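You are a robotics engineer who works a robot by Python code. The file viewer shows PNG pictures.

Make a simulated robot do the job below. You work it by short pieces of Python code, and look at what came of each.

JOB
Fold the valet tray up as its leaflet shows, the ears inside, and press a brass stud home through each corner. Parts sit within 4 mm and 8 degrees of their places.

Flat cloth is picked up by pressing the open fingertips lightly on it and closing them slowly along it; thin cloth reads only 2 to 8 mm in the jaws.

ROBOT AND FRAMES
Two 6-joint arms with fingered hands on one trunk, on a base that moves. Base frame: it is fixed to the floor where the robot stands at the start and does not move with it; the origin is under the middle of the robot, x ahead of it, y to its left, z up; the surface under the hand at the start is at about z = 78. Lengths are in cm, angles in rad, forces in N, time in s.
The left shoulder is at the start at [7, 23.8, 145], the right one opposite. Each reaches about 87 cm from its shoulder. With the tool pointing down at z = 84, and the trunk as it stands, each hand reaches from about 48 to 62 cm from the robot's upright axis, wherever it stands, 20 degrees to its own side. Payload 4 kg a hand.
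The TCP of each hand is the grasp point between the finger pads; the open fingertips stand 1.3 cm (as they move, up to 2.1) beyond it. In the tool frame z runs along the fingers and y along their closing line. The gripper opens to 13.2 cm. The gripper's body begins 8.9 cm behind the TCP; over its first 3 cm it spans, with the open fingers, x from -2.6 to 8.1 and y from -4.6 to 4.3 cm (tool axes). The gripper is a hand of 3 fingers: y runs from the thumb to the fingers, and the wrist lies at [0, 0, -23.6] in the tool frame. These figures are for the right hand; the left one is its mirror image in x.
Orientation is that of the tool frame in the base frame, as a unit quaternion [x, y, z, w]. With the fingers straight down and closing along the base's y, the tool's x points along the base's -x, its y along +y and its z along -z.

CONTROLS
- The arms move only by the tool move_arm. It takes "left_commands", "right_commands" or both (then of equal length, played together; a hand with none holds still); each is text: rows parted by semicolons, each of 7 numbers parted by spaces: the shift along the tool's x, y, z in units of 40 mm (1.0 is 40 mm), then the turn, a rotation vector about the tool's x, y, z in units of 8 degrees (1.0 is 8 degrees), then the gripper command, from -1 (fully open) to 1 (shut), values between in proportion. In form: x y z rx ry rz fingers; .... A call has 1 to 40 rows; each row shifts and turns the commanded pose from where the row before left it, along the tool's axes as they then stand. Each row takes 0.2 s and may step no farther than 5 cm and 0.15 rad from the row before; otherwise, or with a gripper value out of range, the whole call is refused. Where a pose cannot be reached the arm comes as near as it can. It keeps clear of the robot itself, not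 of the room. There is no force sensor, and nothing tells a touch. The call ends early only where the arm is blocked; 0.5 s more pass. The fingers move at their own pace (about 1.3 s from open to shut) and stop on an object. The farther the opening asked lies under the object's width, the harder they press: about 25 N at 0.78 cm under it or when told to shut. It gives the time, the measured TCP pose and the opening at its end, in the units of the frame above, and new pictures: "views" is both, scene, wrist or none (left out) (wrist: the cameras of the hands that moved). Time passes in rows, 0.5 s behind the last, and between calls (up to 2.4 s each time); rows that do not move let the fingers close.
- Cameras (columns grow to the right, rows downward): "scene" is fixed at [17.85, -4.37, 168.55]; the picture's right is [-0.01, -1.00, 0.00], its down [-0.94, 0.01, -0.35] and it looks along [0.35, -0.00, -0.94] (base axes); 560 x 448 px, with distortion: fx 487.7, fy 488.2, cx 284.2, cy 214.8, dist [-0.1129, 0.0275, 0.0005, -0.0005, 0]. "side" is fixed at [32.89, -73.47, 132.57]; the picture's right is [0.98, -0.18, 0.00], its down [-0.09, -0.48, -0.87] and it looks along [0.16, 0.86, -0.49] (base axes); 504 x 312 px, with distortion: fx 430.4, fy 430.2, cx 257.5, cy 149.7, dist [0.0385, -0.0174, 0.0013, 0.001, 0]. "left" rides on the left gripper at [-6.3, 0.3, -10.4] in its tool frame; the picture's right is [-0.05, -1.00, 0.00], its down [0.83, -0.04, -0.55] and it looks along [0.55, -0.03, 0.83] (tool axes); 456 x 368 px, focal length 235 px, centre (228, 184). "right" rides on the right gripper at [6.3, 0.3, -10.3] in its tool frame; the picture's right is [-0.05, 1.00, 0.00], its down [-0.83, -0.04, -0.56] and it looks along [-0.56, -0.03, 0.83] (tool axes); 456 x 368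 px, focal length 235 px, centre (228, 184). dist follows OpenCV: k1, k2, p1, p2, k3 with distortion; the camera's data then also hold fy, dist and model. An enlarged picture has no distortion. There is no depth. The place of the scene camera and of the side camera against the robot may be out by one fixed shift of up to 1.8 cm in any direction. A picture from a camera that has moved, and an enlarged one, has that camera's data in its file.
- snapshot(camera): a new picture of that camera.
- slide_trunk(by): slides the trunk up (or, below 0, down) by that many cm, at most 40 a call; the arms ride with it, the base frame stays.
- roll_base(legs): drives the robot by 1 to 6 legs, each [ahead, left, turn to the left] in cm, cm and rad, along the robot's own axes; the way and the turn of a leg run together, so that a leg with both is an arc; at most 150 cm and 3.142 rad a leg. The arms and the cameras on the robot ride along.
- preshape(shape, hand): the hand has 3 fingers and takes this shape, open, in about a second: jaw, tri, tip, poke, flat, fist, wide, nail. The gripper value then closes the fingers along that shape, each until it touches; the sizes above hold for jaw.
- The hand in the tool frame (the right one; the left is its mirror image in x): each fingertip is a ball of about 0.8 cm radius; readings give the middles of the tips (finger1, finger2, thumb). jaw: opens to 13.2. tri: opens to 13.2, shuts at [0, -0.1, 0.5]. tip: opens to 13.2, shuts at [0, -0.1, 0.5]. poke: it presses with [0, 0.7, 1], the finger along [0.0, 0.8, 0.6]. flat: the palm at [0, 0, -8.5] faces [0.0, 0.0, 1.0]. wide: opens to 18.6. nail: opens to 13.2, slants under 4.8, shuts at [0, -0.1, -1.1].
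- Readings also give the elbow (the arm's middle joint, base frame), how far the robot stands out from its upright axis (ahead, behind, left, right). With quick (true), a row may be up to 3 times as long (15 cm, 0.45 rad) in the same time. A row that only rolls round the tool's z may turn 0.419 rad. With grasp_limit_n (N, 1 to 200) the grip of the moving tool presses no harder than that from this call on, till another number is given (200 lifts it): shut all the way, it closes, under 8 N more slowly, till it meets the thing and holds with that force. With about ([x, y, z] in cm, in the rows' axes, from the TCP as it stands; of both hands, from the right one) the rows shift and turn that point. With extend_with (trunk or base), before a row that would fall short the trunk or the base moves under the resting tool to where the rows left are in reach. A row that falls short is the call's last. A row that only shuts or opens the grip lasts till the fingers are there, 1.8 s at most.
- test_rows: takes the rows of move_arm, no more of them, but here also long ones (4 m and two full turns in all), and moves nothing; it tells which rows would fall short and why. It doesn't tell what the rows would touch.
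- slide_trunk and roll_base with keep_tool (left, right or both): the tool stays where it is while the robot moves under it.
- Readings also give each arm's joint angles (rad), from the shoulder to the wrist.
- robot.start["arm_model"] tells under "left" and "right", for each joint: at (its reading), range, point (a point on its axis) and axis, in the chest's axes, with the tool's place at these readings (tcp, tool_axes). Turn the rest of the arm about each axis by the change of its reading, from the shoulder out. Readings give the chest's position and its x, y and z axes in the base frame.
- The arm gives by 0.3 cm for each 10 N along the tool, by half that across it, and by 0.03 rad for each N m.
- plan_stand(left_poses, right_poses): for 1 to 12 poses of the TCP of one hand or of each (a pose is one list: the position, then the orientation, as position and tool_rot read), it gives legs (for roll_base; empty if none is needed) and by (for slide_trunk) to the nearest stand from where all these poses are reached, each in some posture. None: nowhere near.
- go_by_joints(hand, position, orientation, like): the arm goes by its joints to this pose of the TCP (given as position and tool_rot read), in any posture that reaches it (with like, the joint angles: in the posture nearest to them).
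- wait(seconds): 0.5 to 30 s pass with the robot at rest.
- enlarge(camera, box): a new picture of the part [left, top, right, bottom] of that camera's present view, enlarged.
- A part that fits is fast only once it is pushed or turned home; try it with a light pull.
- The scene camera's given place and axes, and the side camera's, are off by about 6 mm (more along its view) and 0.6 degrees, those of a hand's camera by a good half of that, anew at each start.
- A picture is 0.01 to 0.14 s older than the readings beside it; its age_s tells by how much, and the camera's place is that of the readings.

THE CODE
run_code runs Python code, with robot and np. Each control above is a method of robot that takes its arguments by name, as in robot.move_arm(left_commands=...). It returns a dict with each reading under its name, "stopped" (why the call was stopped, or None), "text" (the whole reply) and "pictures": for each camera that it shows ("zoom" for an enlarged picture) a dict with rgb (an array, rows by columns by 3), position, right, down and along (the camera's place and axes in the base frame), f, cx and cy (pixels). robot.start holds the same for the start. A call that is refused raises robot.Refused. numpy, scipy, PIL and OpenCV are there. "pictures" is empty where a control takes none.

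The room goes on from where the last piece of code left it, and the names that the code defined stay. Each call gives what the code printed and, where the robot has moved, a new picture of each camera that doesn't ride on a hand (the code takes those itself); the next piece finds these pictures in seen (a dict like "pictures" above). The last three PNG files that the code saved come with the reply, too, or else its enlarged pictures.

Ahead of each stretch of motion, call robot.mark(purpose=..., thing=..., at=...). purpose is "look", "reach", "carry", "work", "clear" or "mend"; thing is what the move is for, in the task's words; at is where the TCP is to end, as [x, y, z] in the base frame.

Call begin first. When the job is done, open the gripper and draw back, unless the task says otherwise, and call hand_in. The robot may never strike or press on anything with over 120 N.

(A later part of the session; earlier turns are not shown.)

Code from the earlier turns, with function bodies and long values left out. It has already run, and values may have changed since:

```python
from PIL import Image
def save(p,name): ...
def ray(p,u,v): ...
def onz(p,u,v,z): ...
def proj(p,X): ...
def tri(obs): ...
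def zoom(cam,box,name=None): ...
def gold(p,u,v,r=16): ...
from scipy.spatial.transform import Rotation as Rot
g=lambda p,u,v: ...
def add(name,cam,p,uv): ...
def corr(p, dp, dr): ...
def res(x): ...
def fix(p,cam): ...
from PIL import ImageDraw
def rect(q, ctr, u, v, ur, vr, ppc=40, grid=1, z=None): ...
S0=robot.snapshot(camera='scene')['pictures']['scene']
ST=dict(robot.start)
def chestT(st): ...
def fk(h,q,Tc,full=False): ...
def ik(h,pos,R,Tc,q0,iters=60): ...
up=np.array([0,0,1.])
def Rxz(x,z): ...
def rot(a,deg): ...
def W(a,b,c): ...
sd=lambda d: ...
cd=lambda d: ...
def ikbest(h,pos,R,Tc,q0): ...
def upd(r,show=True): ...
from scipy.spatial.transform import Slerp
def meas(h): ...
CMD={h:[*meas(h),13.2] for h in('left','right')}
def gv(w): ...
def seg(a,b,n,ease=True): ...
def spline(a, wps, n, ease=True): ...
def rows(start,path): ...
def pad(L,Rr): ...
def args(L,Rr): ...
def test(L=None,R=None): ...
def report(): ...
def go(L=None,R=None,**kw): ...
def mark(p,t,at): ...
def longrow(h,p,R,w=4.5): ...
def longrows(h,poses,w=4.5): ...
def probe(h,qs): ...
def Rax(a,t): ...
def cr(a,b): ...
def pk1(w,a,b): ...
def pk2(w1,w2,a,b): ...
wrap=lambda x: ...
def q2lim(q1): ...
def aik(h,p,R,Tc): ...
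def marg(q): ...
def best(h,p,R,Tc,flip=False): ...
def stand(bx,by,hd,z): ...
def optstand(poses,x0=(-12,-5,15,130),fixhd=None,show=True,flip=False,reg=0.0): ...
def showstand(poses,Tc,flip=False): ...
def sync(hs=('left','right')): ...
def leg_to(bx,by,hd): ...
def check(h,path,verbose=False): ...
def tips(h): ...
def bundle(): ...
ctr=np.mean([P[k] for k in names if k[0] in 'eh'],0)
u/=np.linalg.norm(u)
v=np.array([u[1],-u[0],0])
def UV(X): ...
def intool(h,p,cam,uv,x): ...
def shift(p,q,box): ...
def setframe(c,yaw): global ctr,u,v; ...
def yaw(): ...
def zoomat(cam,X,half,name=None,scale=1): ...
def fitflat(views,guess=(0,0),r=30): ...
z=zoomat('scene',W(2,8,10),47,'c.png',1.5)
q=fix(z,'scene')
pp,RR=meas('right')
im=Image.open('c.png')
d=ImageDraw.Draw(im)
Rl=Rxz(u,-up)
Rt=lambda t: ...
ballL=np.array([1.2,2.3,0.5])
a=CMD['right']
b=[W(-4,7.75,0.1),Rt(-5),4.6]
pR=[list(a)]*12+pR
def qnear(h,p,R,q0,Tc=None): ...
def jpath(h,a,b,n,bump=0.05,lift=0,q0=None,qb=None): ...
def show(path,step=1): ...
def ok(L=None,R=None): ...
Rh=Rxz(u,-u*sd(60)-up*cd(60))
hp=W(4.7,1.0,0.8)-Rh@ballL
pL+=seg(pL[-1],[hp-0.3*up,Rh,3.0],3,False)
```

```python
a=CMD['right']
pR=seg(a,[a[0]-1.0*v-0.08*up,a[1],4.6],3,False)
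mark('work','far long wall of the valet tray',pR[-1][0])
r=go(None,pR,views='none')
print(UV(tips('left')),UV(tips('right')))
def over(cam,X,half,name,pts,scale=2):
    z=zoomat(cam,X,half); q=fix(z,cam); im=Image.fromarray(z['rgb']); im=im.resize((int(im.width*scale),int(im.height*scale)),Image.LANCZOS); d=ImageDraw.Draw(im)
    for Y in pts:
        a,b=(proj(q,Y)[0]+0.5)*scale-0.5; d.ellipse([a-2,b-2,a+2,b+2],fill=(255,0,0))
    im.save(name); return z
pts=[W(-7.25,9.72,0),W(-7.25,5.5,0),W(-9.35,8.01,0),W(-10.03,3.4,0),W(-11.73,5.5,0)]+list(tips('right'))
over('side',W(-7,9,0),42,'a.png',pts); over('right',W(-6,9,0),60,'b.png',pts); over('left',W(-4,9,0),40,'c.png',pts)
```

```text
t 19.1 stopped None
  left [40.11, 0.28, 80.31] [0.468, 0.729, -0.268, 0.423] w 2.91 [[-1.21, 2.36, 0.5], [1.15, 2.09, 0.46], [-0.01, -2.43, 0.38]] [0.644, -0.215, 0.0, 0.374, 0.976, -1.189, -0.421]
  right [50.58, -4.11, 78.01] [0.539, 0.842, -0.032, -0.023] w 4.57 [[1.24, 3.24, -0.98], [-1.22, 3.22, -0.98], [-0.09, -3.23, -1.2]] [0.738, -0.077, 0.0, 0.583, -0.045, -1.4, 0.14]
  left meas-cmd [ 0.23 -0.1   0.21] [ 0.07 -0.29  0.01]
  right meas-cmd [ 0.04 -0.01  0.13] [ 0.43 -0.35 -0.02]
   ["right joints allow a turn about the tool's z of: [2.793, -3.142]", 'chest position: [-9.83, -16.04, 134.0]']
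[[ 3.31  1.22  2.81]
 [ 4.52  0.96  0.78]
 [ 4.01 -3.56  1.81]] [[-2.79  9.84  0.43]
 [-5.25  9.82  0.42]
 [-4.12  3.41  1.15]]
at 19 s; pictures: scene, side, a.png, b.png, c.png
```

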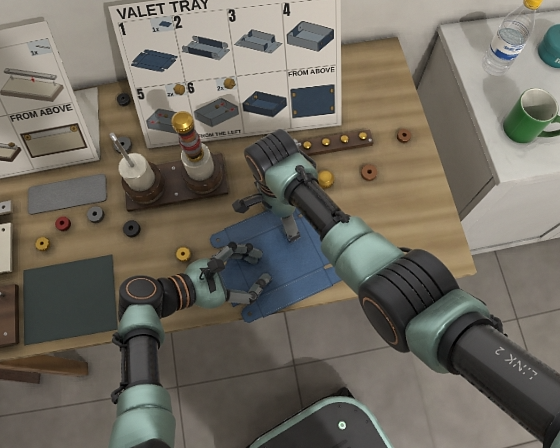

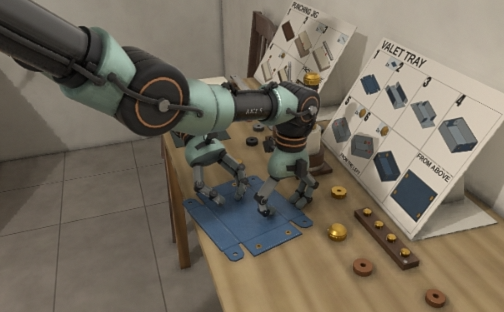

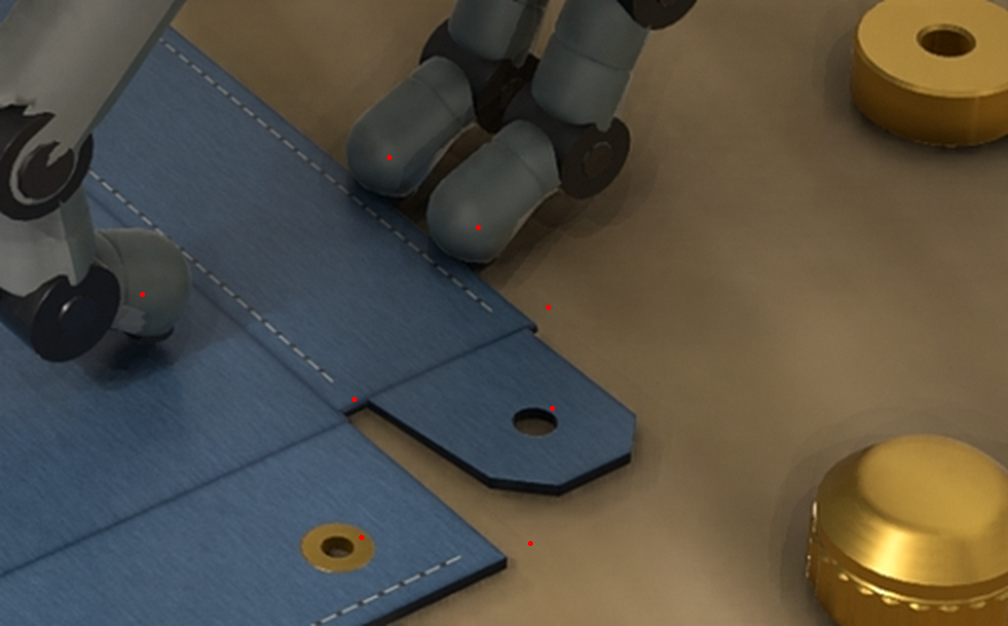

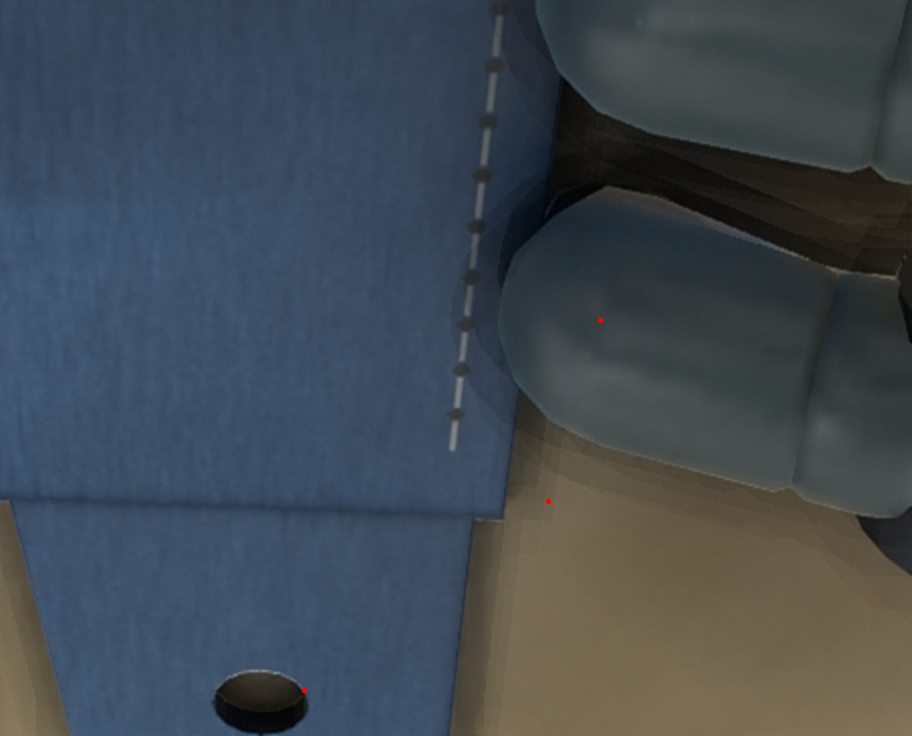

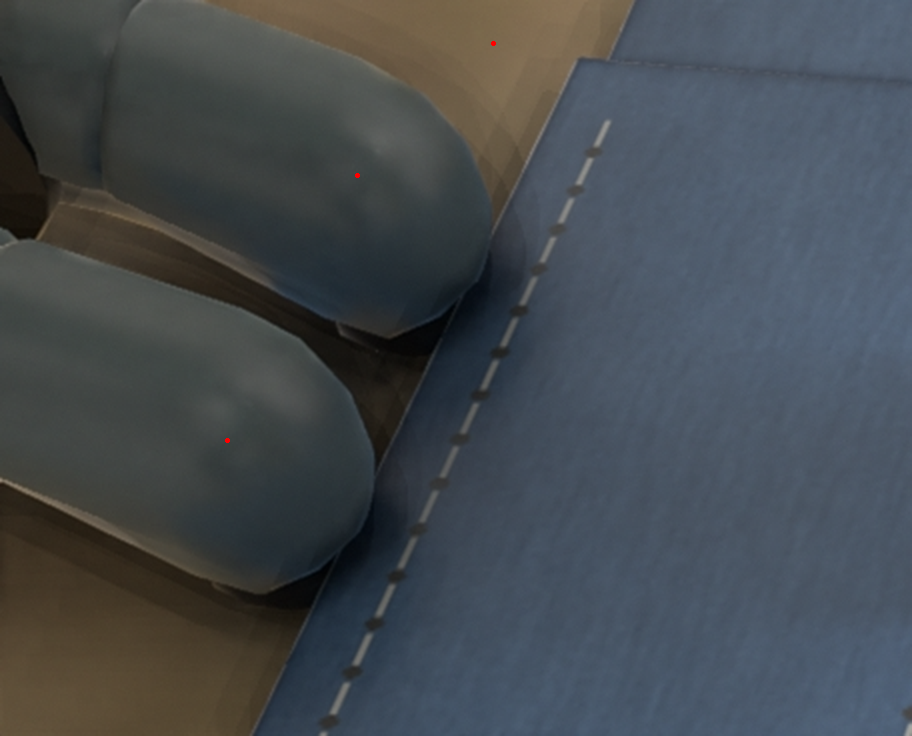

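```python
ZB=78.25
x=fitflat([('side',['eRN','eRF']),('right',['eRF']),('left',['eLN','eRN'])],(0,-0.2))
setframe(x[:2],x[2]); print(UV(tips('right')))
def arc(a,alphas,sgn,dirv,r0=4.2,shrink=0.0,a0=0,R=None,w=None):
    # translate so that a point on the flap's edge follows the crease's arc; dirv: outward direction of the flap
    out=[]
    for k,al in enumerate(alphas):
        r=r0-shrink*(k+1)/len(alphas)
        d=(r*cd(al)-r0*cd(a0))*dirv+(r*sd(al)-r0*sd(a0))*up
        out.append([a[0]+d,a[1] if R is None else R[k],a[2] if w is None else w])
    return out
A0=list(CMD['right'])
pR=arc(A0,[6,13,20,27],1,v,shrink=0.15)
mark('work','far long wall of the valet tray',pR[-1][0])
r=go(None,pR,views='none')
print(UV(tips('left')),UV(tips('right')))
over('side',W(-5,7,1),50,'a.png',[]); over('right',W(-6,8,1),120,'b.png',[]); over('left',W(-4,7,1),80,'c.png',[])
```

```text
side eRN [-9.74 -3.84 -0.06] 620
side eRF [-9.93  2.98 -0.06] 554
right eRF [-10.16   2.99  -0.06] 4113
left eLN [10.33 -3.45 -0.06] 13397
left eRN [-9.78 -4.   -0.06] 2291
fit [42.68 -3.16 23.37] 0.14909570209631084
[[-2.69 10.15  0.49]
 [-5.15 10.19  0.48]
 [-4.17  3.75  1.21]]
t 21.1 stopped None
  left [39.98, 0.23, 80.3] [0.468, 0.729, -0.268, 0.422] w 2.93 [[-1.21, 2.36, 0.5], [1.21, 2.35, 0.45], [-0.01, -2.43, 0.38]] [0.644, -0.215, 0.0, 0.374, 0.976, -1.19, -0.421]
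  right [49.81, -4.47, 79.56] [0.538, 0.842, -0.036, -0.024] w 4.44 [[1.13, 2.97, -1.11], [-1.25, 3.15, -1.12], [-0.09, -3.23, -1.2]] [0.663, -0.082, 0.0, 0.764, -0.051, -1.511, 0.134]
  left meas-cmd [ 0.1  -0.15  0.2 ] [ 0.12 -0.21 -0.02]
  right meas-cmd [-0.19 -0.13 -0.16] [0.11 0.   0.08]
   ["right joints allow a turn about the tool's z of: [2.793, -3.142]", 'chest position: [-9.89, -16.05, 134.0]']
[[ 3.2   1.24  2.86]
 [ 4.46  1.21  0.79]
 [ 3.79 -3.56  1.86]] [[-2.82  9.05  2.16]
 [-5.2   9.29  2.15]
 [-4.2   2.91  2.78]]
at 21 s; pictures: scene, side, a.png, b.png, c.png
```

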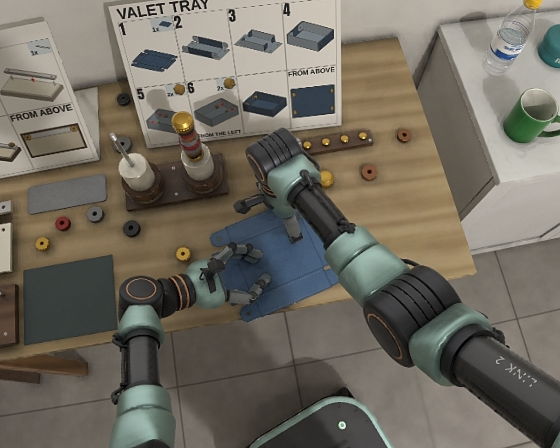

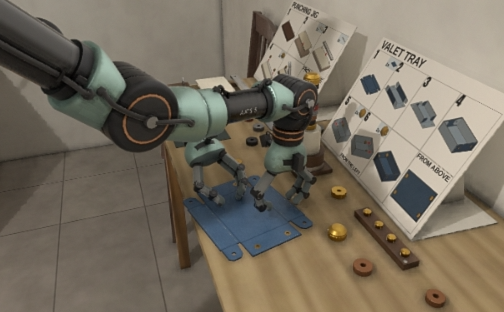

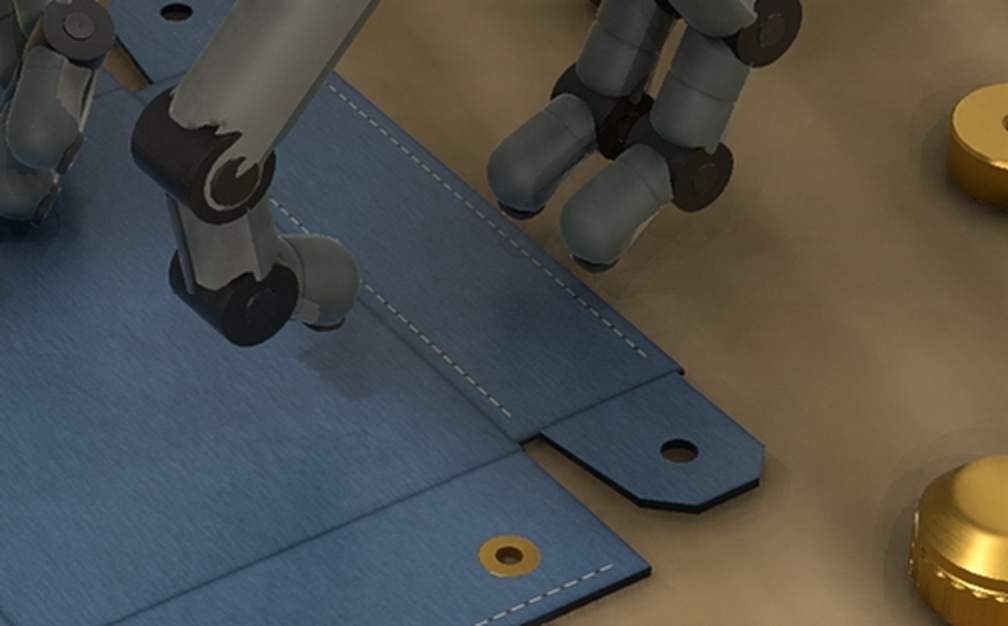

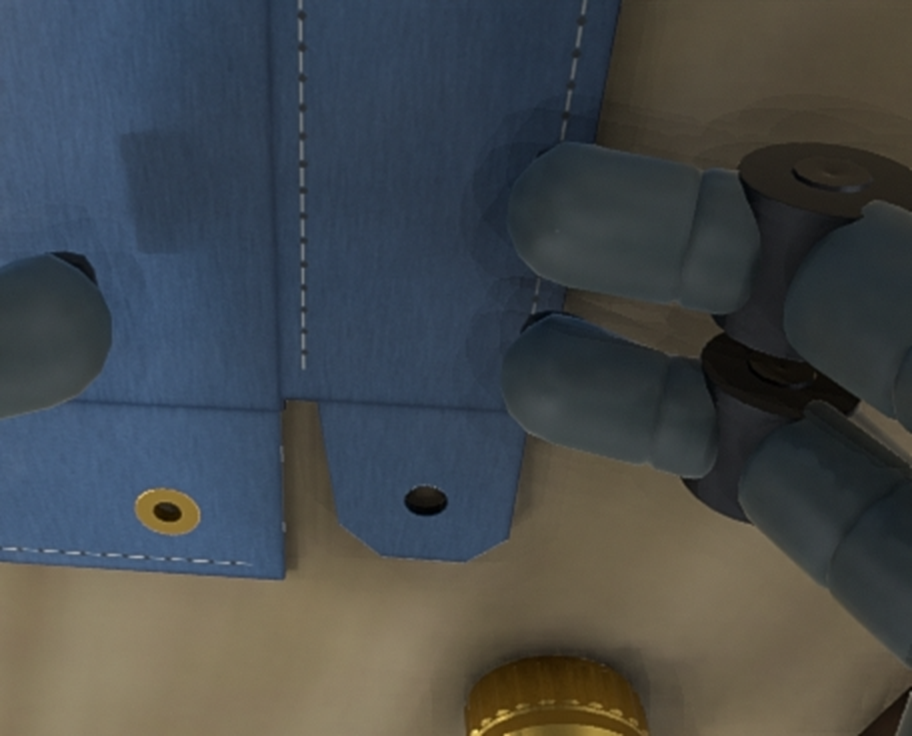

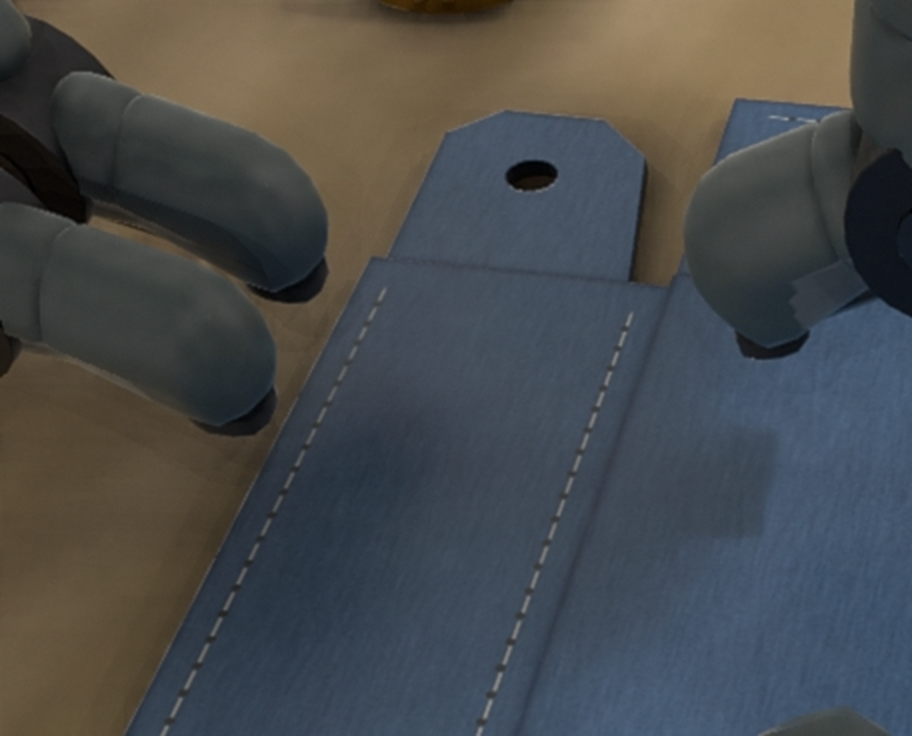

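```python
x=fitflat([('side',['eRN','eRF']),('right',['eRF']),('left',['eLN','eRN'])],(0,0))
setframe(x[:2],x[2])
Rl=Rxz(u,-up)
Rt=lambda t: rot(u,-t)@Rl
FB=np.array([0,3.1,-1.1])   # middle of the two finger balls, nail shape at 4.6
for t in(-10,-13,-16,-20):
    print(t,best('right',W(-0.5,10.8,0.25)-Rt(t)@FB,Rt(t),chestT(ST)))
for t in(-13,-16,-20):
    print(t,robot.test_rows(right_commands=longrow('right',W(-0.5,10.8,0.25)-Rt(t)@FB,Rt(t)))['text'])
```

```text
side eRN [-9.88 -3.57  0.  ] 610
side eRF [-10.06   3.25   0.  ] 564
right eRF [-10.31   3.13   0.  ] 3760
left eLN [10.19 -3.2   0.  ] 13496
left eRN [-9.92 -3.69  0.  ] 2292
fit [42.69 -3.15 21.98] 0.20287530261139253
-10 (None, np.float64(-1.066113681829248))
-13 (None, np.float64(-1.406564078864173))
-16 (None, np.float64(-1.7624141486732467))
-20 (None, np.float64(-2.2591443996592373))
-13 right hand would fall short: row 1 (row 1: the arm is stretched; short by 2.0 cm and 0.07 rad; the last pose is in reach with the trunk moved by -10.0 cm; with extend_with the robot looks for a place from which the rows are in reach)
right fingertips at the last pose, as now bent (base frame): [[52.3, 1.4, 78.4], [53.2, -0.8, 78.4], [47.1, -2.0, 79.9]]
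-16 right hand would fall short: row 1 (row 1: the arm is stretched; short by 2.4 cm and 0.122 rad; the last pose is in reach with the trunk moved by -10.0 cm; with extend_with the robot looks for a place from which the rows are in reach)
right fingertips at the last pose, as now bent (base frame): [[52.3, 1.4, 78.4], [53.2, -0.8, 78.4], [47.2, -1.9, 80.2]]
-20 right hand would fall short: row 1 (row 1: the arm is stretched; short by 2.6 cm and 0.192 rad; the last pose is in reach with the trunk moved by -15.0 cm; with extend_with the robot looks for a place from which the rows are in reach)
right fingertips at the last pose, as now bent (base frame): [[52.3, 1.4, 78.5], [53.2, -0.8, 78.4], [47.3, -1.9, 80.7]]
at 21 s; pictures: scene, side, 195_zoom.png, 197_zoom.png, 199_zoom.png
```

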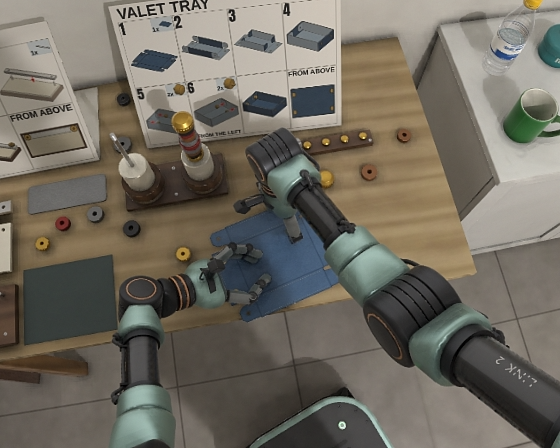

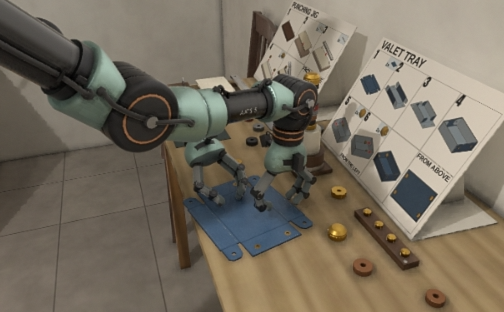

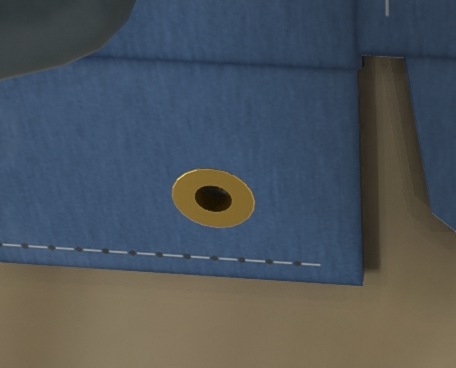

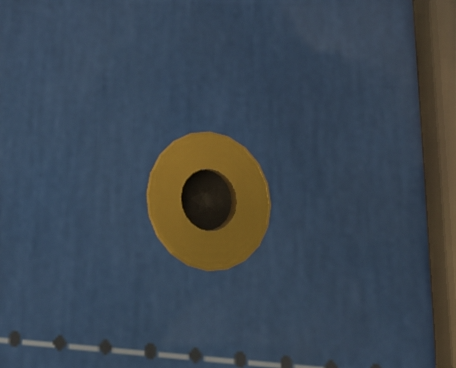

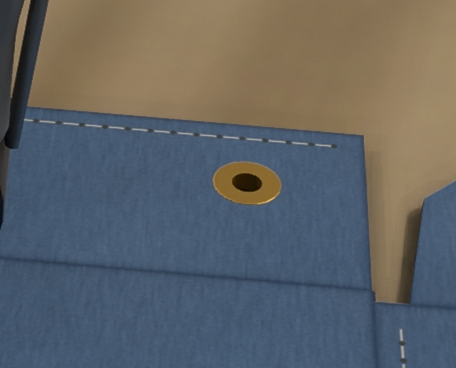

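```python
pp,RR=meas('left')
L1=robot.snapshot(camera='left')['pictures']['left']; Image.fromarray(L1['rgb']).resize((1140,920),Image.LANCZOS).save('a.png')
L2=over('side',pp-3*RR[:,2],50,'b.png',list(tips('left')))
L3=over('scene',pp-5*RR[:,2],60,'c.png',list(tips('left')))
S1=fix(robot.snapshot(camera='scene')['pictures']['scene'],'scene')
# table edge: wood to floor along columns
Zt=fix(zoom('scene',[150,200,480,440]),'scene'); Zt0=fix(S0,'scene')
im=Zt0['rgb'].astype(float); pts=[]
for c in list(range(130,235,8))+list(range(290,370,8)):
    col=im[280:360,c]; w=(col[:,0]-col[:,2])/col.sum(1); k=np.where(w>0.10)[0].max(); pts.append(onz(Zt0,c,280+k+0.5,78.03))
pts=np.array(pts); co=np.polyfit(pts[:,1],pts[:,0],1); print(co,np.abs(np.polyval(co,pts[:,1])-pts[:,0]).round(2))
```

```text
[-0.17 31.15] [0.12 0.04 0.04 0.12 0.01 0.09 0.18 0.07 0.03 0.13 0.04 0.14 0.05 0.04 0.03 0.12 0.02 0.08 0.   0.08 0.02 0.13 0.05 0.03]
at 21 s; pictures: a.png, b.png, c.png
```

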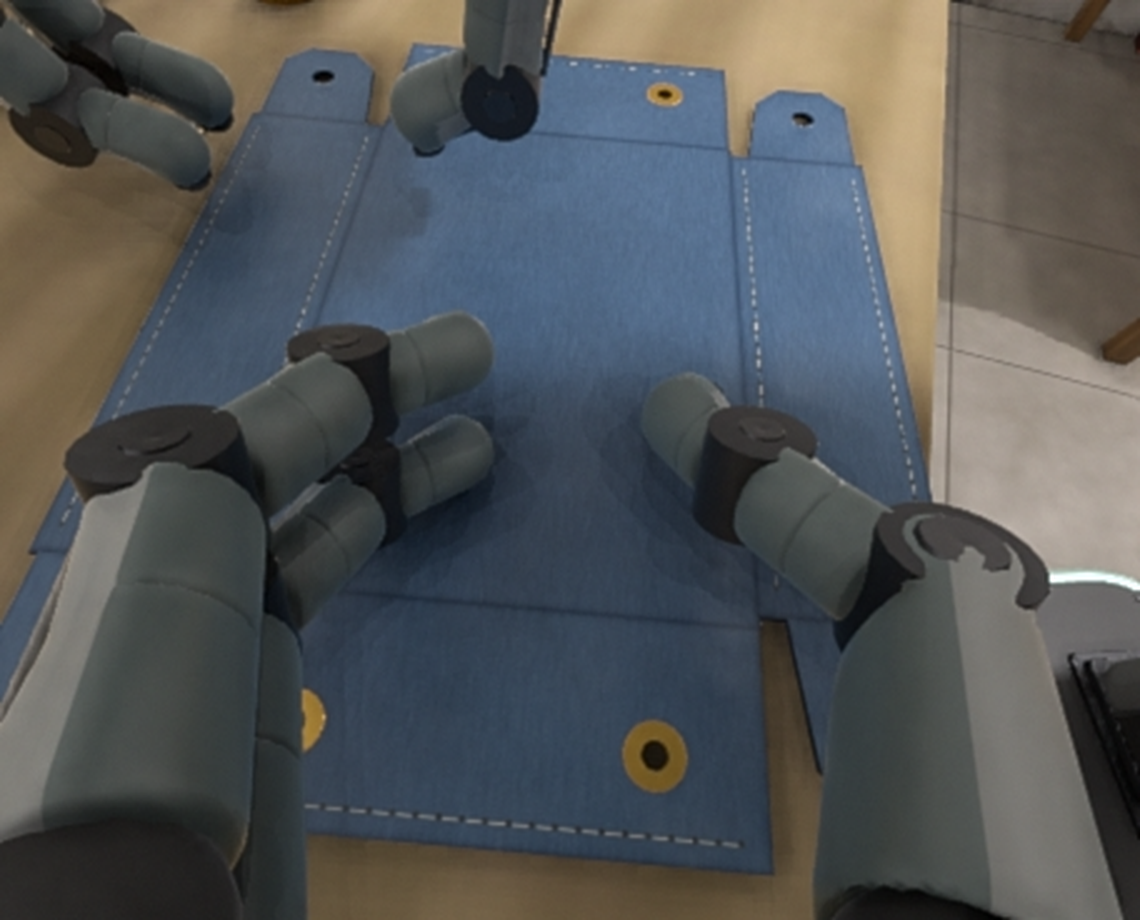

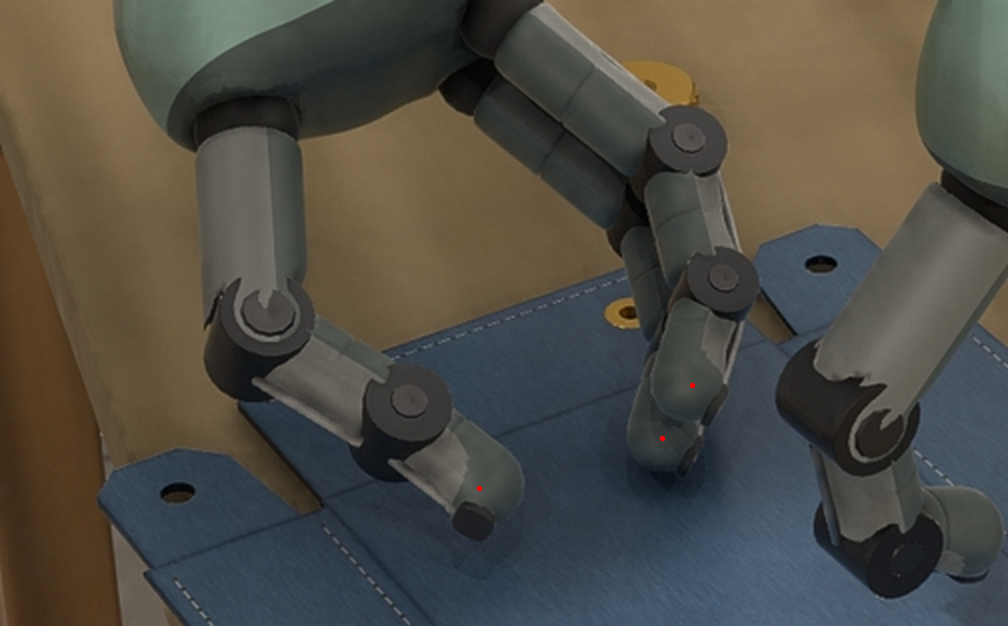

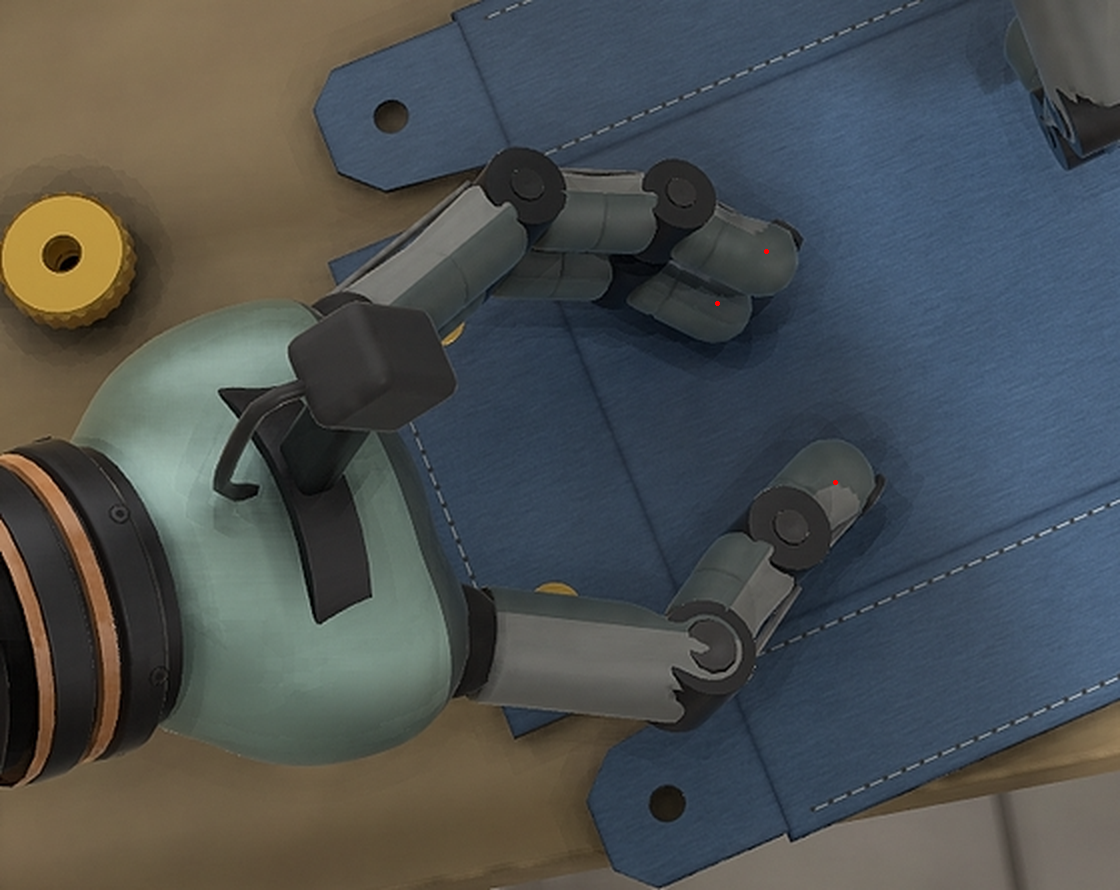

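```python
TEn=np.array([1,-co[0],0]); TEn/=np.linalg.norm(TEn); TE0=np.array([co[1],0,0]); print(np.degrees(np.arctan2(TEn[1],TEn[0])))
inside=lambda X:(np.array(X)-TE0)@TEn
print([round(float(inside(W(a,-9.72,0))),2) for a in(7.25,6,3,0,-7.25)])
for nm,a,b,c in[('f PIP',(527,184),(688,137),(155,440)),('f DIP',(680,191),(725,279),(340,342)),('t PIP',(716,650),(268,314),(960,537)),('t DIP',(790,525),(408,401),(762,430))]:
    X,e=tri([(fix(L3,'scene'),a[0]/2,a[1]/2),(fix(L2,'side'),b[0]/2,b[1]/2),(fix(L1,'left'),c[0]/2.5,c[1]/2.5)]); print(nm,RR.T@(X-pp),e)
print('MCP',intool('left',L3,'scene',(470/2,640/2),0),intool('left',L2,'side',(247/2,110/2),0),intool('left',L3,'scene',(345/2,315/2),-1.2),intool('left',L2,'side',(500/2,20/2),-1.2))
print(ST['left_fingertips'])
```

```text
9.587990252509716
[-0.19, 0.08, 0.72, 1.36, 2.92]
f PIP [-1.95  4.9  -4.48] [0.03, 0.04, 0.01]
f DIP [-1.87  3.9  -1.18] [0.02, 0.05, 0.05]
t PIP [-1.02 -5.1  -4.48] [0.06, 0.07, 0.01]
t DIP [-0.88 -3.25 -1.65] [0.03, 0.03, 0.06]
MCP [ 0.   -3.15 -8.78] [ 0.   -2.76 -9.49] [-1.2   3.48 -9.02] [-1.2   2.91 -8.95]
[[-1.21, 2.36, 0.5], [1.21, 2.35, 0.45], [-0.01, -2.43, 0.38]]
at 21 s; pictures: none, as the robot has not moved
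```

```python
def twolink(A,B,l1,l2):
    d=B-A; L=np.linalg.norm(d); e=d/L; L=min(L,l1+l2-1e-6); a=(l1*l1-l2*l2+L*L)/(2*L); hh=np.sqrt(max(l1*l1-a*a,0)); n=np.array([e[1],-e[0]]); n=n if n[0]>0 else -n
    return A+a*e+hh*n
SL={'f':([0,3,13.2],[54,42.5,-24]),'t':([0,3,13.2],[33,22,-24])}
def chain(kind,w):
    tip=np.array([w/2+(0.83 if kind=='f' else 0.93),0.5 if kind=='f' else 0.4]); s=np.interp(w,*SL[kind]); l3=2.28 if kind=='f' else 2.19
    dip=tip+l3*np.array([sd(s),-cd(s)]); mcp=np.array([2.8,-9.5]); pip=twolink(mcp,dip,5.45 if kind=='f' else 5.52,3.45 if kind=='f' else 3.38)
    return tip,dip,pip,mcp
def spheres(h,w):
    m=1 if h=='right' else -1; S=[];N=[]
    for nm,kind,x,sg,rs in(('f1','f',1.2*m,1,(0.8,0.88,0.98,1.0)),('f2','f',-1.2*m,1,(0.8,0.88,0.98,1.0)),('t','t',0,-1,(0.9,0.98,1.12,1.15))):
        c=chain(kind,w)
        for i in range(3):
            for t in np.linspace(0,1,(4,6,8)[i],endpoint=False):
                p=c[i]*(1-t)+c[i+1]*t; S.append([x,sg*p[0],p[1],rs[i]*(1-t)+rs[i+1]*t]); N.append(nm+str(i)+('tip' if i==0 and t==0 else ''))
    for y in(-2,0,2):
        for z in(-11.3,-13.5): S.append([0,y,z,2.7]); N.append('palm')
    for z in(-15,-18): S.append([0,0,z,4.0]); N.append('wrist')
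    S.append([0,0,-23.6,5.8]); N.append('wrist')
    S.append([7.2*m,0.3,-11.2,1.9]); N.append('cam'); S.append([4.5*m,0.3,-12.5,1.2]); N.append('cam')
    if h=='right': S.append([-4.5,0,-13.5,2.2]); N.append('box')
    else: S.append([4.5,0,-13.5,2.2]); N.append('box')
    return np.array(S),N
def handS(h,p,R,w):
    S,N=spheres(h,w); return p+S[:,:3]@R.T,S[:,3],N
def panels(far=0,near=0,ears=(0,0,0,0),ends=(0,0)):
    # rectangles (name, origin, e1, len1, e2, len2) of mid-planes
    out=[('base',W(-7.5,-5.5,-0.1),u,15,v,11)]
    for nm,sv,al,es in(('F',1,far,ears[:2]),('N',-1,near,ears[2:])):
        e=sv*v*cd(al)+up*sd(al); n=-sv*v*sd(al)+up*cd(al)
        out.append(('wall'+nm,W(-7.25,sv*5.5,-0.1),u,14.5,e,4.2))
        for s2,su,b in(('L',1,es[0]),('R',-1,es[1])):
            out.append(('ear'+s2+nm,W(su*7.25,sv*5.5,-0.1)+0.7*e,su*u*cd(b)+n*sd(b),3.55,e,3.3))
    for nm,su,al in(('L',1,ends[0]),('R',-1,ends[1])): out.append(('end'+nm,W(su*7.5,-5.5,-0.1),su*u*cd(al)+up*sd(al),4.2,v,11))
    return out
def clear(h,p,R,w,pn,top=3,skip=()):
    X,r,N=handS(h,p,R,w); res=[]
    for nm,o,e1,l1,e2,l2 in pn:
        D=X-o; a=np.clip(D@e1,0,l1); b=np.clip(D@e2,0,l2); d=np.linalg.norm(D-a[:,None]*e1-b[:,None]*e2,axis=1)-r-0.1
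        for k in np.argsort(d):
            if (N[k],nm) not in skip and N[k] not in skip: res.append((round(float(d[k]),2),N[k],nm)); break
    i=inside(X); d=np.hypot(np.maximum(-i,0),np.maximum(X[:,2]-78.03,0))-r; k=d.argmin(); res.append((round(float(d[k]),2),N[k],'table'))
    return sorted(res)[:top]
def handhand(a,b):
    X,r,N=handS('left',*a); Y,s,M=handS('right',*b); d=np.linalg.norm(X[:,None]-Y[None],axis=2)-r[:,None]-s[None]; k=np.unravel_index(d.argmin(),d.shape); return round(float(d[k]),2),N[k[0]],M[k[1]]
print(chain('f',3),chain('t',3))
c_now,y_now=ctr.copy(),yaw()
Rhr=rot(up,10)@Rxz(u,u*sd(42)-up*cd(42)); ballR=np.array([-1.2,1.38,0.5])
hr=W(-1.0,2.3,0.8)-Rhr@ballR
print('hold',clear('right',hr,Rhr,1.1,panels()),clear('right',hr,Rhr,1.1,panels(near=118),skip=('f20tip',)),handhand(CMD['left'],(hr,Rhr,1.1)))
setframe(c_now-2.6*v,y_now); print([round(float(inside(W(a,-9.72,0))),2) for a in(7.25,5,3,0,-7.25)],inside(W(7.5,-5.5,0)))
hr2=hr-2.6*v
TB=np.array([0,-2.43,0.38])
def foldpose(al,rho,lean,ut=5.0,r=3.45,gap=0,hd=0,w=3.0):
    e=-v*cd(al)+up*sd(al); n=-v*sd(al)-up*cd(al)
    c=W(ut,-5.5,-0.1)+r*e+(1.0+gap)*n
    R=rot(up,hd)@Rxz(u,-u*sd(lean)-up*cd(lean))@rot([0,0,1],rho)
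    return [c-R@TB,R,w]
Tc=chestT(ST)
for al,rho,lean,hd in[(0,65,70,10),(30,50,67,8),(60,30,64,5),(90,12,62,2),(115,0,60,0)]:
    a=foldpose(al,-rho,lean,hd=hd); print(al,'y',UV(ctr+a[1][:,1]),best('left',a[0],a[1],Tc),clear('left',*a,panels(near=al),4),handhand(a,(hr2,Rhr,1.1)))
print(best('right',hr,Rhr,Tc),best('right',hr2,Rhr,Tc),best('left',CMD['left'][0]-2.6*v,CMD['left'][1],Tc))
setframe(c_now,y_now)
```

```text
(array([2.33, 0.5 ]), array([ 3.87, -1.18]), array([ 4.9 , -4.47]), array([ 2.8, -9.5])) (array([2.43, 0.4 ]), array([ 3.25, -1.63]), array([ 5.08, -4.47]), array([ 2.8, -9.5]))
hold [(-0.0, 'f20tip', 'base'), (0.22, 'f20tip', 'table'), (1.41, 'f21', 'wallF')] [(0.11, 't1', 'wallN'), (0.22, 'f20tip', 'table'), (0.25, 'f20', 'base')] (1.21, 'f10tip', 'f10tip')
[-2.73, -2.25, -1.82, -1.18, 0.38] 1.3357981964274237
0 y [ 0.38  0.36 -0.85] (array([ 0.26, -0.14,  0.  ,  0.68,  1.21, -1.22,  0.58]), np.float64(0.06726266654961977)) [(-1.02, 't0', 'wallN'), (-0.95, 'f11', 'table'), (-0.28, 't1', 'earLN'), (2.59, 't0tip', 'base')] (8.62, 't0tip', 't0tip')
30 y [ 0.39  0.59 -0.71] (array([ 0.21, -0.16,  0.  ,  0.88,  1.08, -1.28,  0.47]), np.float64(-0.01180268427086928)) [(-0.99, 'f12', 'table'), (-0.6, 't0', 'wallN'), (0.01, 't1', 'earLN'), (0.45, 'f12', 'endL')] (7.57, 'f10tip', 't0tip')
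60 y [ 0.29  0.84 -0.45] (array([ 0.24, -0.19,  0.  ,  0.95,  0.97, -1.35,  0.22]), np.float64(-0.10548593346385593)) [(-0.99, 'f21', 'endL'), (-0.91, 'f21', 'table'), (-0.3, 'f20', 'base'), (0.0, 't0tip', 'wallN')] (5.45, 'f10tip', 't0tip')
90 y [ 0.13  0.97 -0.18] (array([ 0.32, -0.2 ,  0.  ,  0.91,  0.91, -1.39, -0.06]), np.float64(-0.174042570941341)) [(-0.0, 't0tip', 'wallN'), (0.58, 'f20tip', 'base'), (0.8, 'f20tip', 'table'), (0.89, 't0', 'earLN')] (4.04, 'f10tip', 'f10tip')
115 y [0. 1. 0.] (array([ 0.41, -0.21,  0.  ,  0.83,  0.87, -1.39, -0.27]), np.float64(-0.17114171156434477)) [(-0.0, 't0tip', 'wallN'), (1.04, 't0', 'earLN'), (1.55, 'f20tip', 'base'), (1.77, 'f20tip', 'table')] (3.02, 'f10tip', 'f10tip')
(array([ 0.47,  0.13,  0.  ,  0.9 ,  0.85, -1.51, -0.23]), np.float64(0.4703589269327195)) (array([ 0.36,  0.14,  0.  ,  1.06,  0.86, -1.54, -0.19]), np.float64(0.44042088943398916)) (array([ 0.47, -0.22,  0.  ,  0.66,  0.91, -1.27, -0.32]), np.float64(-0.10388647098915293))
at 21 s; pictures: none, as the robot has not moved
```

```python
dg=2.6*u-2.1*v
setframe(c_now+dg,y_now); print([round(float(inside(W(a,-9.72,0))),2) for a in(7.25,5.5,3,0,-7.25)],inside(W(7.5,-5.5,0)))
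hr2=hr+dg
for al,rho,lean,hd in[(0,62,70,10),(30,50,67,8),(60,30,64,5),(90,12,62,2),(115,0,60,0)]:
    a=foldpose(al,rho,lean,hd=hd,ut=5.5); print(al,'y',UV(ctr+a[1][:,1]),best('left',a[0],a[1],Tc),clear('left',*a,panels(near=al),4),handhand(a,(hr2,Rhr,1.1)))
setframe(c_now,y_now)
a=CMD['right']
pR=seg(a,[a[0]+1.5*up-0.5*u,a[1],4.6],2,False)
print(UV(pR[-1][0]),clear('right',pR[-1][0],pR[-1][1],13.2,panels()),handhand(CMD['left'],(pR[-1][0],pR[-1][1],13.2)),clear('right',a[0],a[1],13.2,panels()))
```

```text
[-2.8, -2.43, -1.89, -1.25, 0.31] 1.2663873144862838
0 y [-0.22  0.51  0.83] (array([ 0.17, -0.13,  0.  ,  0.96,  1.16, -1.31, -1.45]), np.float64(0.11872887705841018)) [(-0.07, 't1', 'earLN'), (-0.06, 't0', 'wallN'), (0.77, 't0tip', 'table'), (1.48, 'f20tip', 'base')] (5.57, 'f20tip', 't0tip')
30 y [-0.21  0.68  0.71] (array([ 0.16, -0.15,  0.  ,  1.07,  1.06, -1.36, -1.15]), np.float64(0.053858951131334876)) [(0.01, 't0tip', 'wallN'), (0.14, 't0', 'earLN'), (1.06, 't0tip', 'table'), (2.56, 'f20tip', 'base')] (5.44, 'f20tip', 't0tip')
60 y [-0.14  0.88  0.45] (array([ 0.23, -0.16,  0.  ,  1.06,  0.98, -1.41, -0.76]), np.float64(0.012727262977385023)) [(0.0, 't0tip', 'wallN'), (0.36, 't0', 'earLN'), (1.83, 't0tip', 'table'), (2.58, 't0tip', 'base')] (5.04, 'f20tip', 't0tip')
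90 y [-0.06  0.98  0.18] (array([ 0.33, -0.16,  0.  ,  0.95,  0.94, -1.43, -0.46]), np.float64(0.007686727213886413)) [(-0.0, 't0tip', 'wallN'), (0.62, 't0', 'earLN'), (2.33, 'f20tip', 'base'), (2.55, 'f20tip', 'table')] (4.51, 'f20tip', 'f10tip')
115 y [0. 1. 0.] (array([ 0.43, -0.16,  0.  ,  0.81,  0.91, -1.42, -0.28]), np.float64(0.08080082997265836)) [(-0.0, 't0tip', 'wallN'), (0.77, 't0', 'earLN'), (1.55, 'f20tip', 'base'), (1.77, 'f20tip', 'table')] (3.42, 'f10tip', 'f10tip')
[-4.33  6.33  2.97] [(1.24, 'f10tip', 'table'), (2.33, 't0tip', 'base'), (3.35, 't0tip', 'endR')] (6.67, 'f10tip', 't0') [(-0.26, 'f10tip', 'table'), (0.83, 't0tip', 'base'), (2.78, 't0tip', 'endR')]
at 21 s; pictures: none, as the robot has not moved
```

```python
sync(['right']); a=CMD['right']
mark('reach','valet tray blank',hr)
mid=[W(-3.5,3.5,4.5),Slerp([0,1],Rot.from_matrix([a[1],Rhr]))(0.5).as_matrix(),4.6]
pR=spline(a,[mid],5); print(clear('right',mid[0],mid[1],13.2,panels()),handhand(CMD['left'],(mid[0],mid[1],13.2)))
if ok(None,pR):
    go(None,pR,views='none')
    upd(robot.preshape(shape='tip',hand='right')); CMD['right'][2]=13.2
    sync(['right'])
    pR=spline(CMD['right'],[[hr+0.8*up,Rhr,1.1]],7); pR+=seg(pR[-1],[hr-0.28*up,Rhr,1.1],3,False)
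    if ok(None,pR):
        go(None,pR,views='none'); print(UV(tips('right')))
        aL,aR=CMD['left'],CMD['right']
        pL=seg(aL,[aL[0]+dg,aL[1],aL[2]],7); pR=seg(aR,[aR[0]+dg,aR[1],aR[2]],7)
        check('left',pL)
        if ok(pL,pR):
            mark('work','valet tray blank',pR[-1][0])
            go(pL,pR,views='none'); print(UV(tips('left')),UV(tips('right')))
zoomat('scene',W(2,-2,0),100,'a.png',1.6); save(robot.snapshot(camera='right')['pictures']['right'],'b.png')
```

```text
[(2.62, 'f20tip', 'table'), (2.62, 'f20tip', 'wallF'), (3.64, 't0tip', 'base')] (6.83, 't0tip', 't0tip')
t 22.7 stopped None
  left [40.0, 0.25, 80.31] [0.468, 0.729, -0.268, 0.423] w 2.95 [[-1.21, 2.36, 0.5], [1.21, 2.35, 0.45], [-0.01, -2.43, 0.38]] [0.644, -0.215, 0.0, 0.374, 0.976, -1.189, -0.421]
  right [47.24, -5.03, 82.79] [0.504, 0.844, 0.069, -0.169] w 4.44 [[1.2, 3.12, -1.14], [-1.25, 3.15, -1.12], [-0.09, -3.23, -1.2]] [0.494, 0.059, 0.0, 1.098, 0.417, -1.648, 0.005]
  left meas-cmd [ 0.12 -0.13  0.21] [ 0.07 -0.29  0.01]
  right meas-cmd [-0.01  0.06  0.04] [-0.26 -0.2   0.02]
   ["right joints allow a turn about the tool's z of: [2.967, -2.967]", 'chest position: [-9.89, -16.07, 134.0]']
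t 23.6 stopped None
  left [40.01, 0.26, 80.32] [0.468, 0.728, -0.268, 0.422] w 2.93 [[-1.21, 2.36, 0.5], [1.21, 2.35, 0.45], [-0.01, -2.43, 0.38]] [0.644, -0.215, 0.0, 0.375, 0.976, -1.189, -0.421]
  right [47.23, -5.01, 82.8] [0.505, 0.844, 0.068, -0.168] w 13.09 [[1.25, 7.4, 0.47], [-1.21, 7.44, 0.47], [0.05, -7.39, 0.53]] [0.494, 0.059, 0.0, 1.098, 0.417, -1.648, 0.005]
t 26.1 stopped None
  left [40.01, 0.26, 80.32] [0.468, 0.729, -0.268, 0.423] w 2.93 [[-1.21, 2.36, 0.5], [1.21, 2.35, 0.45], [-0.01, -2.43, 0.38]] [0.644, -0.215, 0.0, 0.374, 0.977, -1.189, -0.421]
  right [43.85, -3.45, 79.98] [0.451, 0.816, 0.178, -0.315] w 1.06 [[1.12, 0.31, 0.07], [-1.21, 0.33, 0.09], [0.04, -0.61, -0.1]] [0.45, 0.138, 0.0, 0.916, 0.859, -1.508, -0.239]
  left meas-cmd [ 0.13 -0.12  0.22] [ 0.07 -0.29  0.01]
  right meas-cmd [0.12 0.03 0.04] [ 0.55 -0.09  0.03]
   ["right joints allow a turn about the tool's z of: [3.142, -2.618]", 'chest position: [-9.88, -16.07, 134.0]']
[[ 0.21  1.11  2.44]
 [-1.47  1.44  0.85]
 [-0.85  0.37  1.83]]
left row 0 out of reach
t 28.0 stopped None
  left [37.28, 1.82, 80.39] [0.468, 0.728, -0.266, 0.425] w 2.93 [[-1.21, 2.36, 0.5], [1.28, 2.23, 0.43], [-0.01, -2.43, 0.38]] [0.466, -0.182, 0.0, 0.691, 0.934, -1.304, -0.328]
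  right [41.24, -1.92, 80.46] [0.45, 0.816, 0.182, -0.312] w 1.11 [[1.23, 1.31, 0.53], [-1.18, 1.8, 0.74], [0.01, -1.55, 0.42]] [0.368, 0.094, 0.0, 1.065, 0.826, -1.518, -0.173]
  left meas-cmd [ 0.32 -0.19  0.29] [ 0.1  -0.62  0.12]
  right meas-cmd [ 0.43 -0.07  0.52] [ 0.8  -0.6  -0.08]
   ["left joints allow a turn about the tool's z of: [2.618, -3.316]", "right joints allow a turn about the tool's z of: [3.142, -2.793]", 'chest position: [-9.83, -16.1, 134.01]']
[[ 5.72 -0.76  2.97]
 [ 7.01 -0.93  0.84]
 [ 6.18 -5.57  1.93]] [[ 3.16  0.18  2.67]
 [ 1.63  0.97  0.9 ]
 [ 1.71 -2.46  1.88]]
at 28 s; pictures: scene, side, a.png, b.png
```

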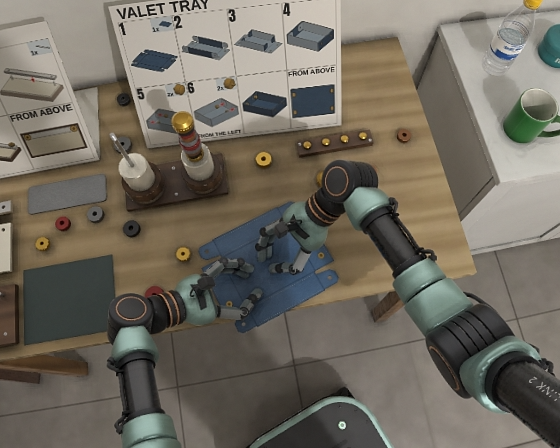

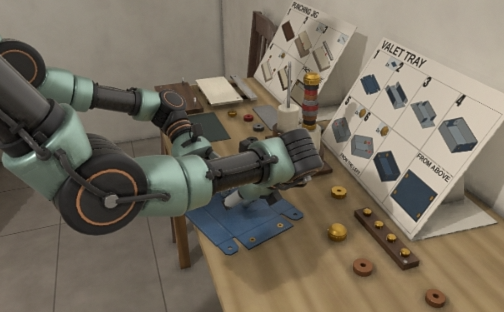

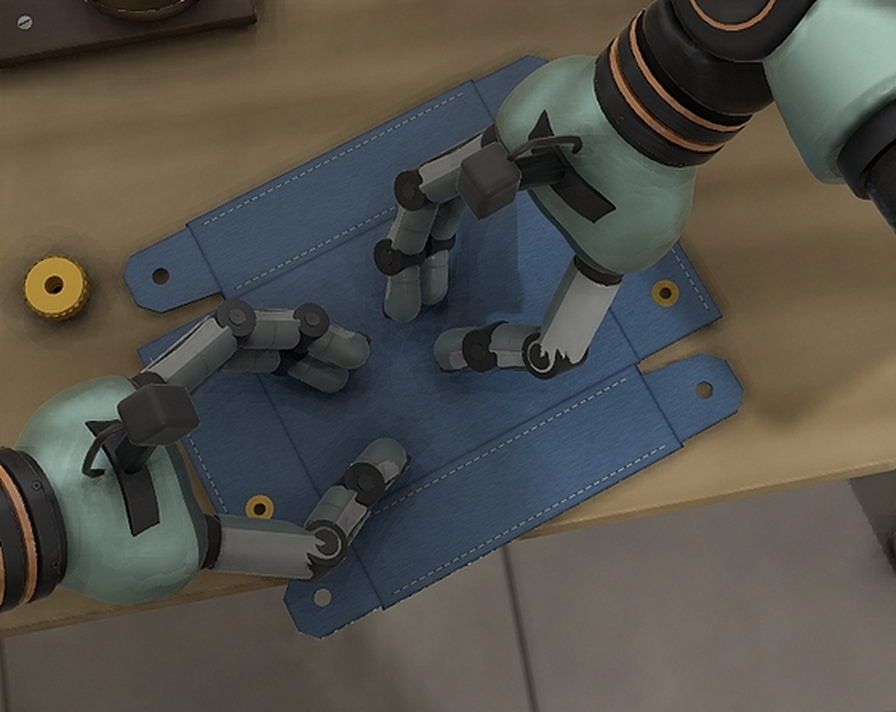

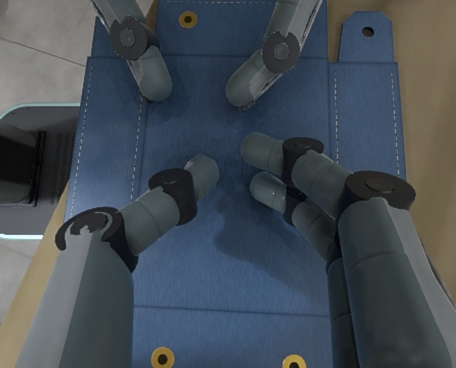

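```python
setframe(c_now+dg,y_now)
x=fitflat([('scene',['eLN','eRN']),('side',['eRN','eRF']),('right',['eLN']),('left',['eLN'])],(0,0))
setframe(x[:2],x[2]); print([round(float(inside(W(a,-9.72,0))),2) for a in(7.25,5.5,3,0,-7.25)])
print(UV(tips('right')),UV(tips('left')))
pR_now=(*meas('right'),1.1)
print(clear('right',*pR_now,panels(near=115),skip=('f20tip',)))
```

```text
scene eLN [ 9.4  -2.91  0.  ] 961
scene eRN [-9.96 -3.75  0.  ] 1747
side eRN [-10.45  -3.78   0.  ] 1509
side eRF [-12.21   3.34   0.  ] 8
right eLN [ 9.51 -2.91  0.  ] 5461
left eLN [ 9.61 -2.92  0.  ] 12914
fit [40.17 -2.22 19.1 ] 1.0069616714887033
[-2.26, -1.97, -1.56, -1.06, 0.14]
[[ 1.46  2.1   2.67]
 [-0.02  2.97  0.9 ]
 [-0.12 -0.46  1.88]] [[ 3.98  1.03  2.97]
 [ 5.26  0.79  0.84]
 [ 4.19 -3.79  1.93]]
[(0.47, 'f20tip', 'table'), (0.51, 'f20', 'base'), (0.58, 't1', 'wallN')]
at 28 s; pictures: 229_zoom.png, 231_zoom.png, 233_zoom.png
```

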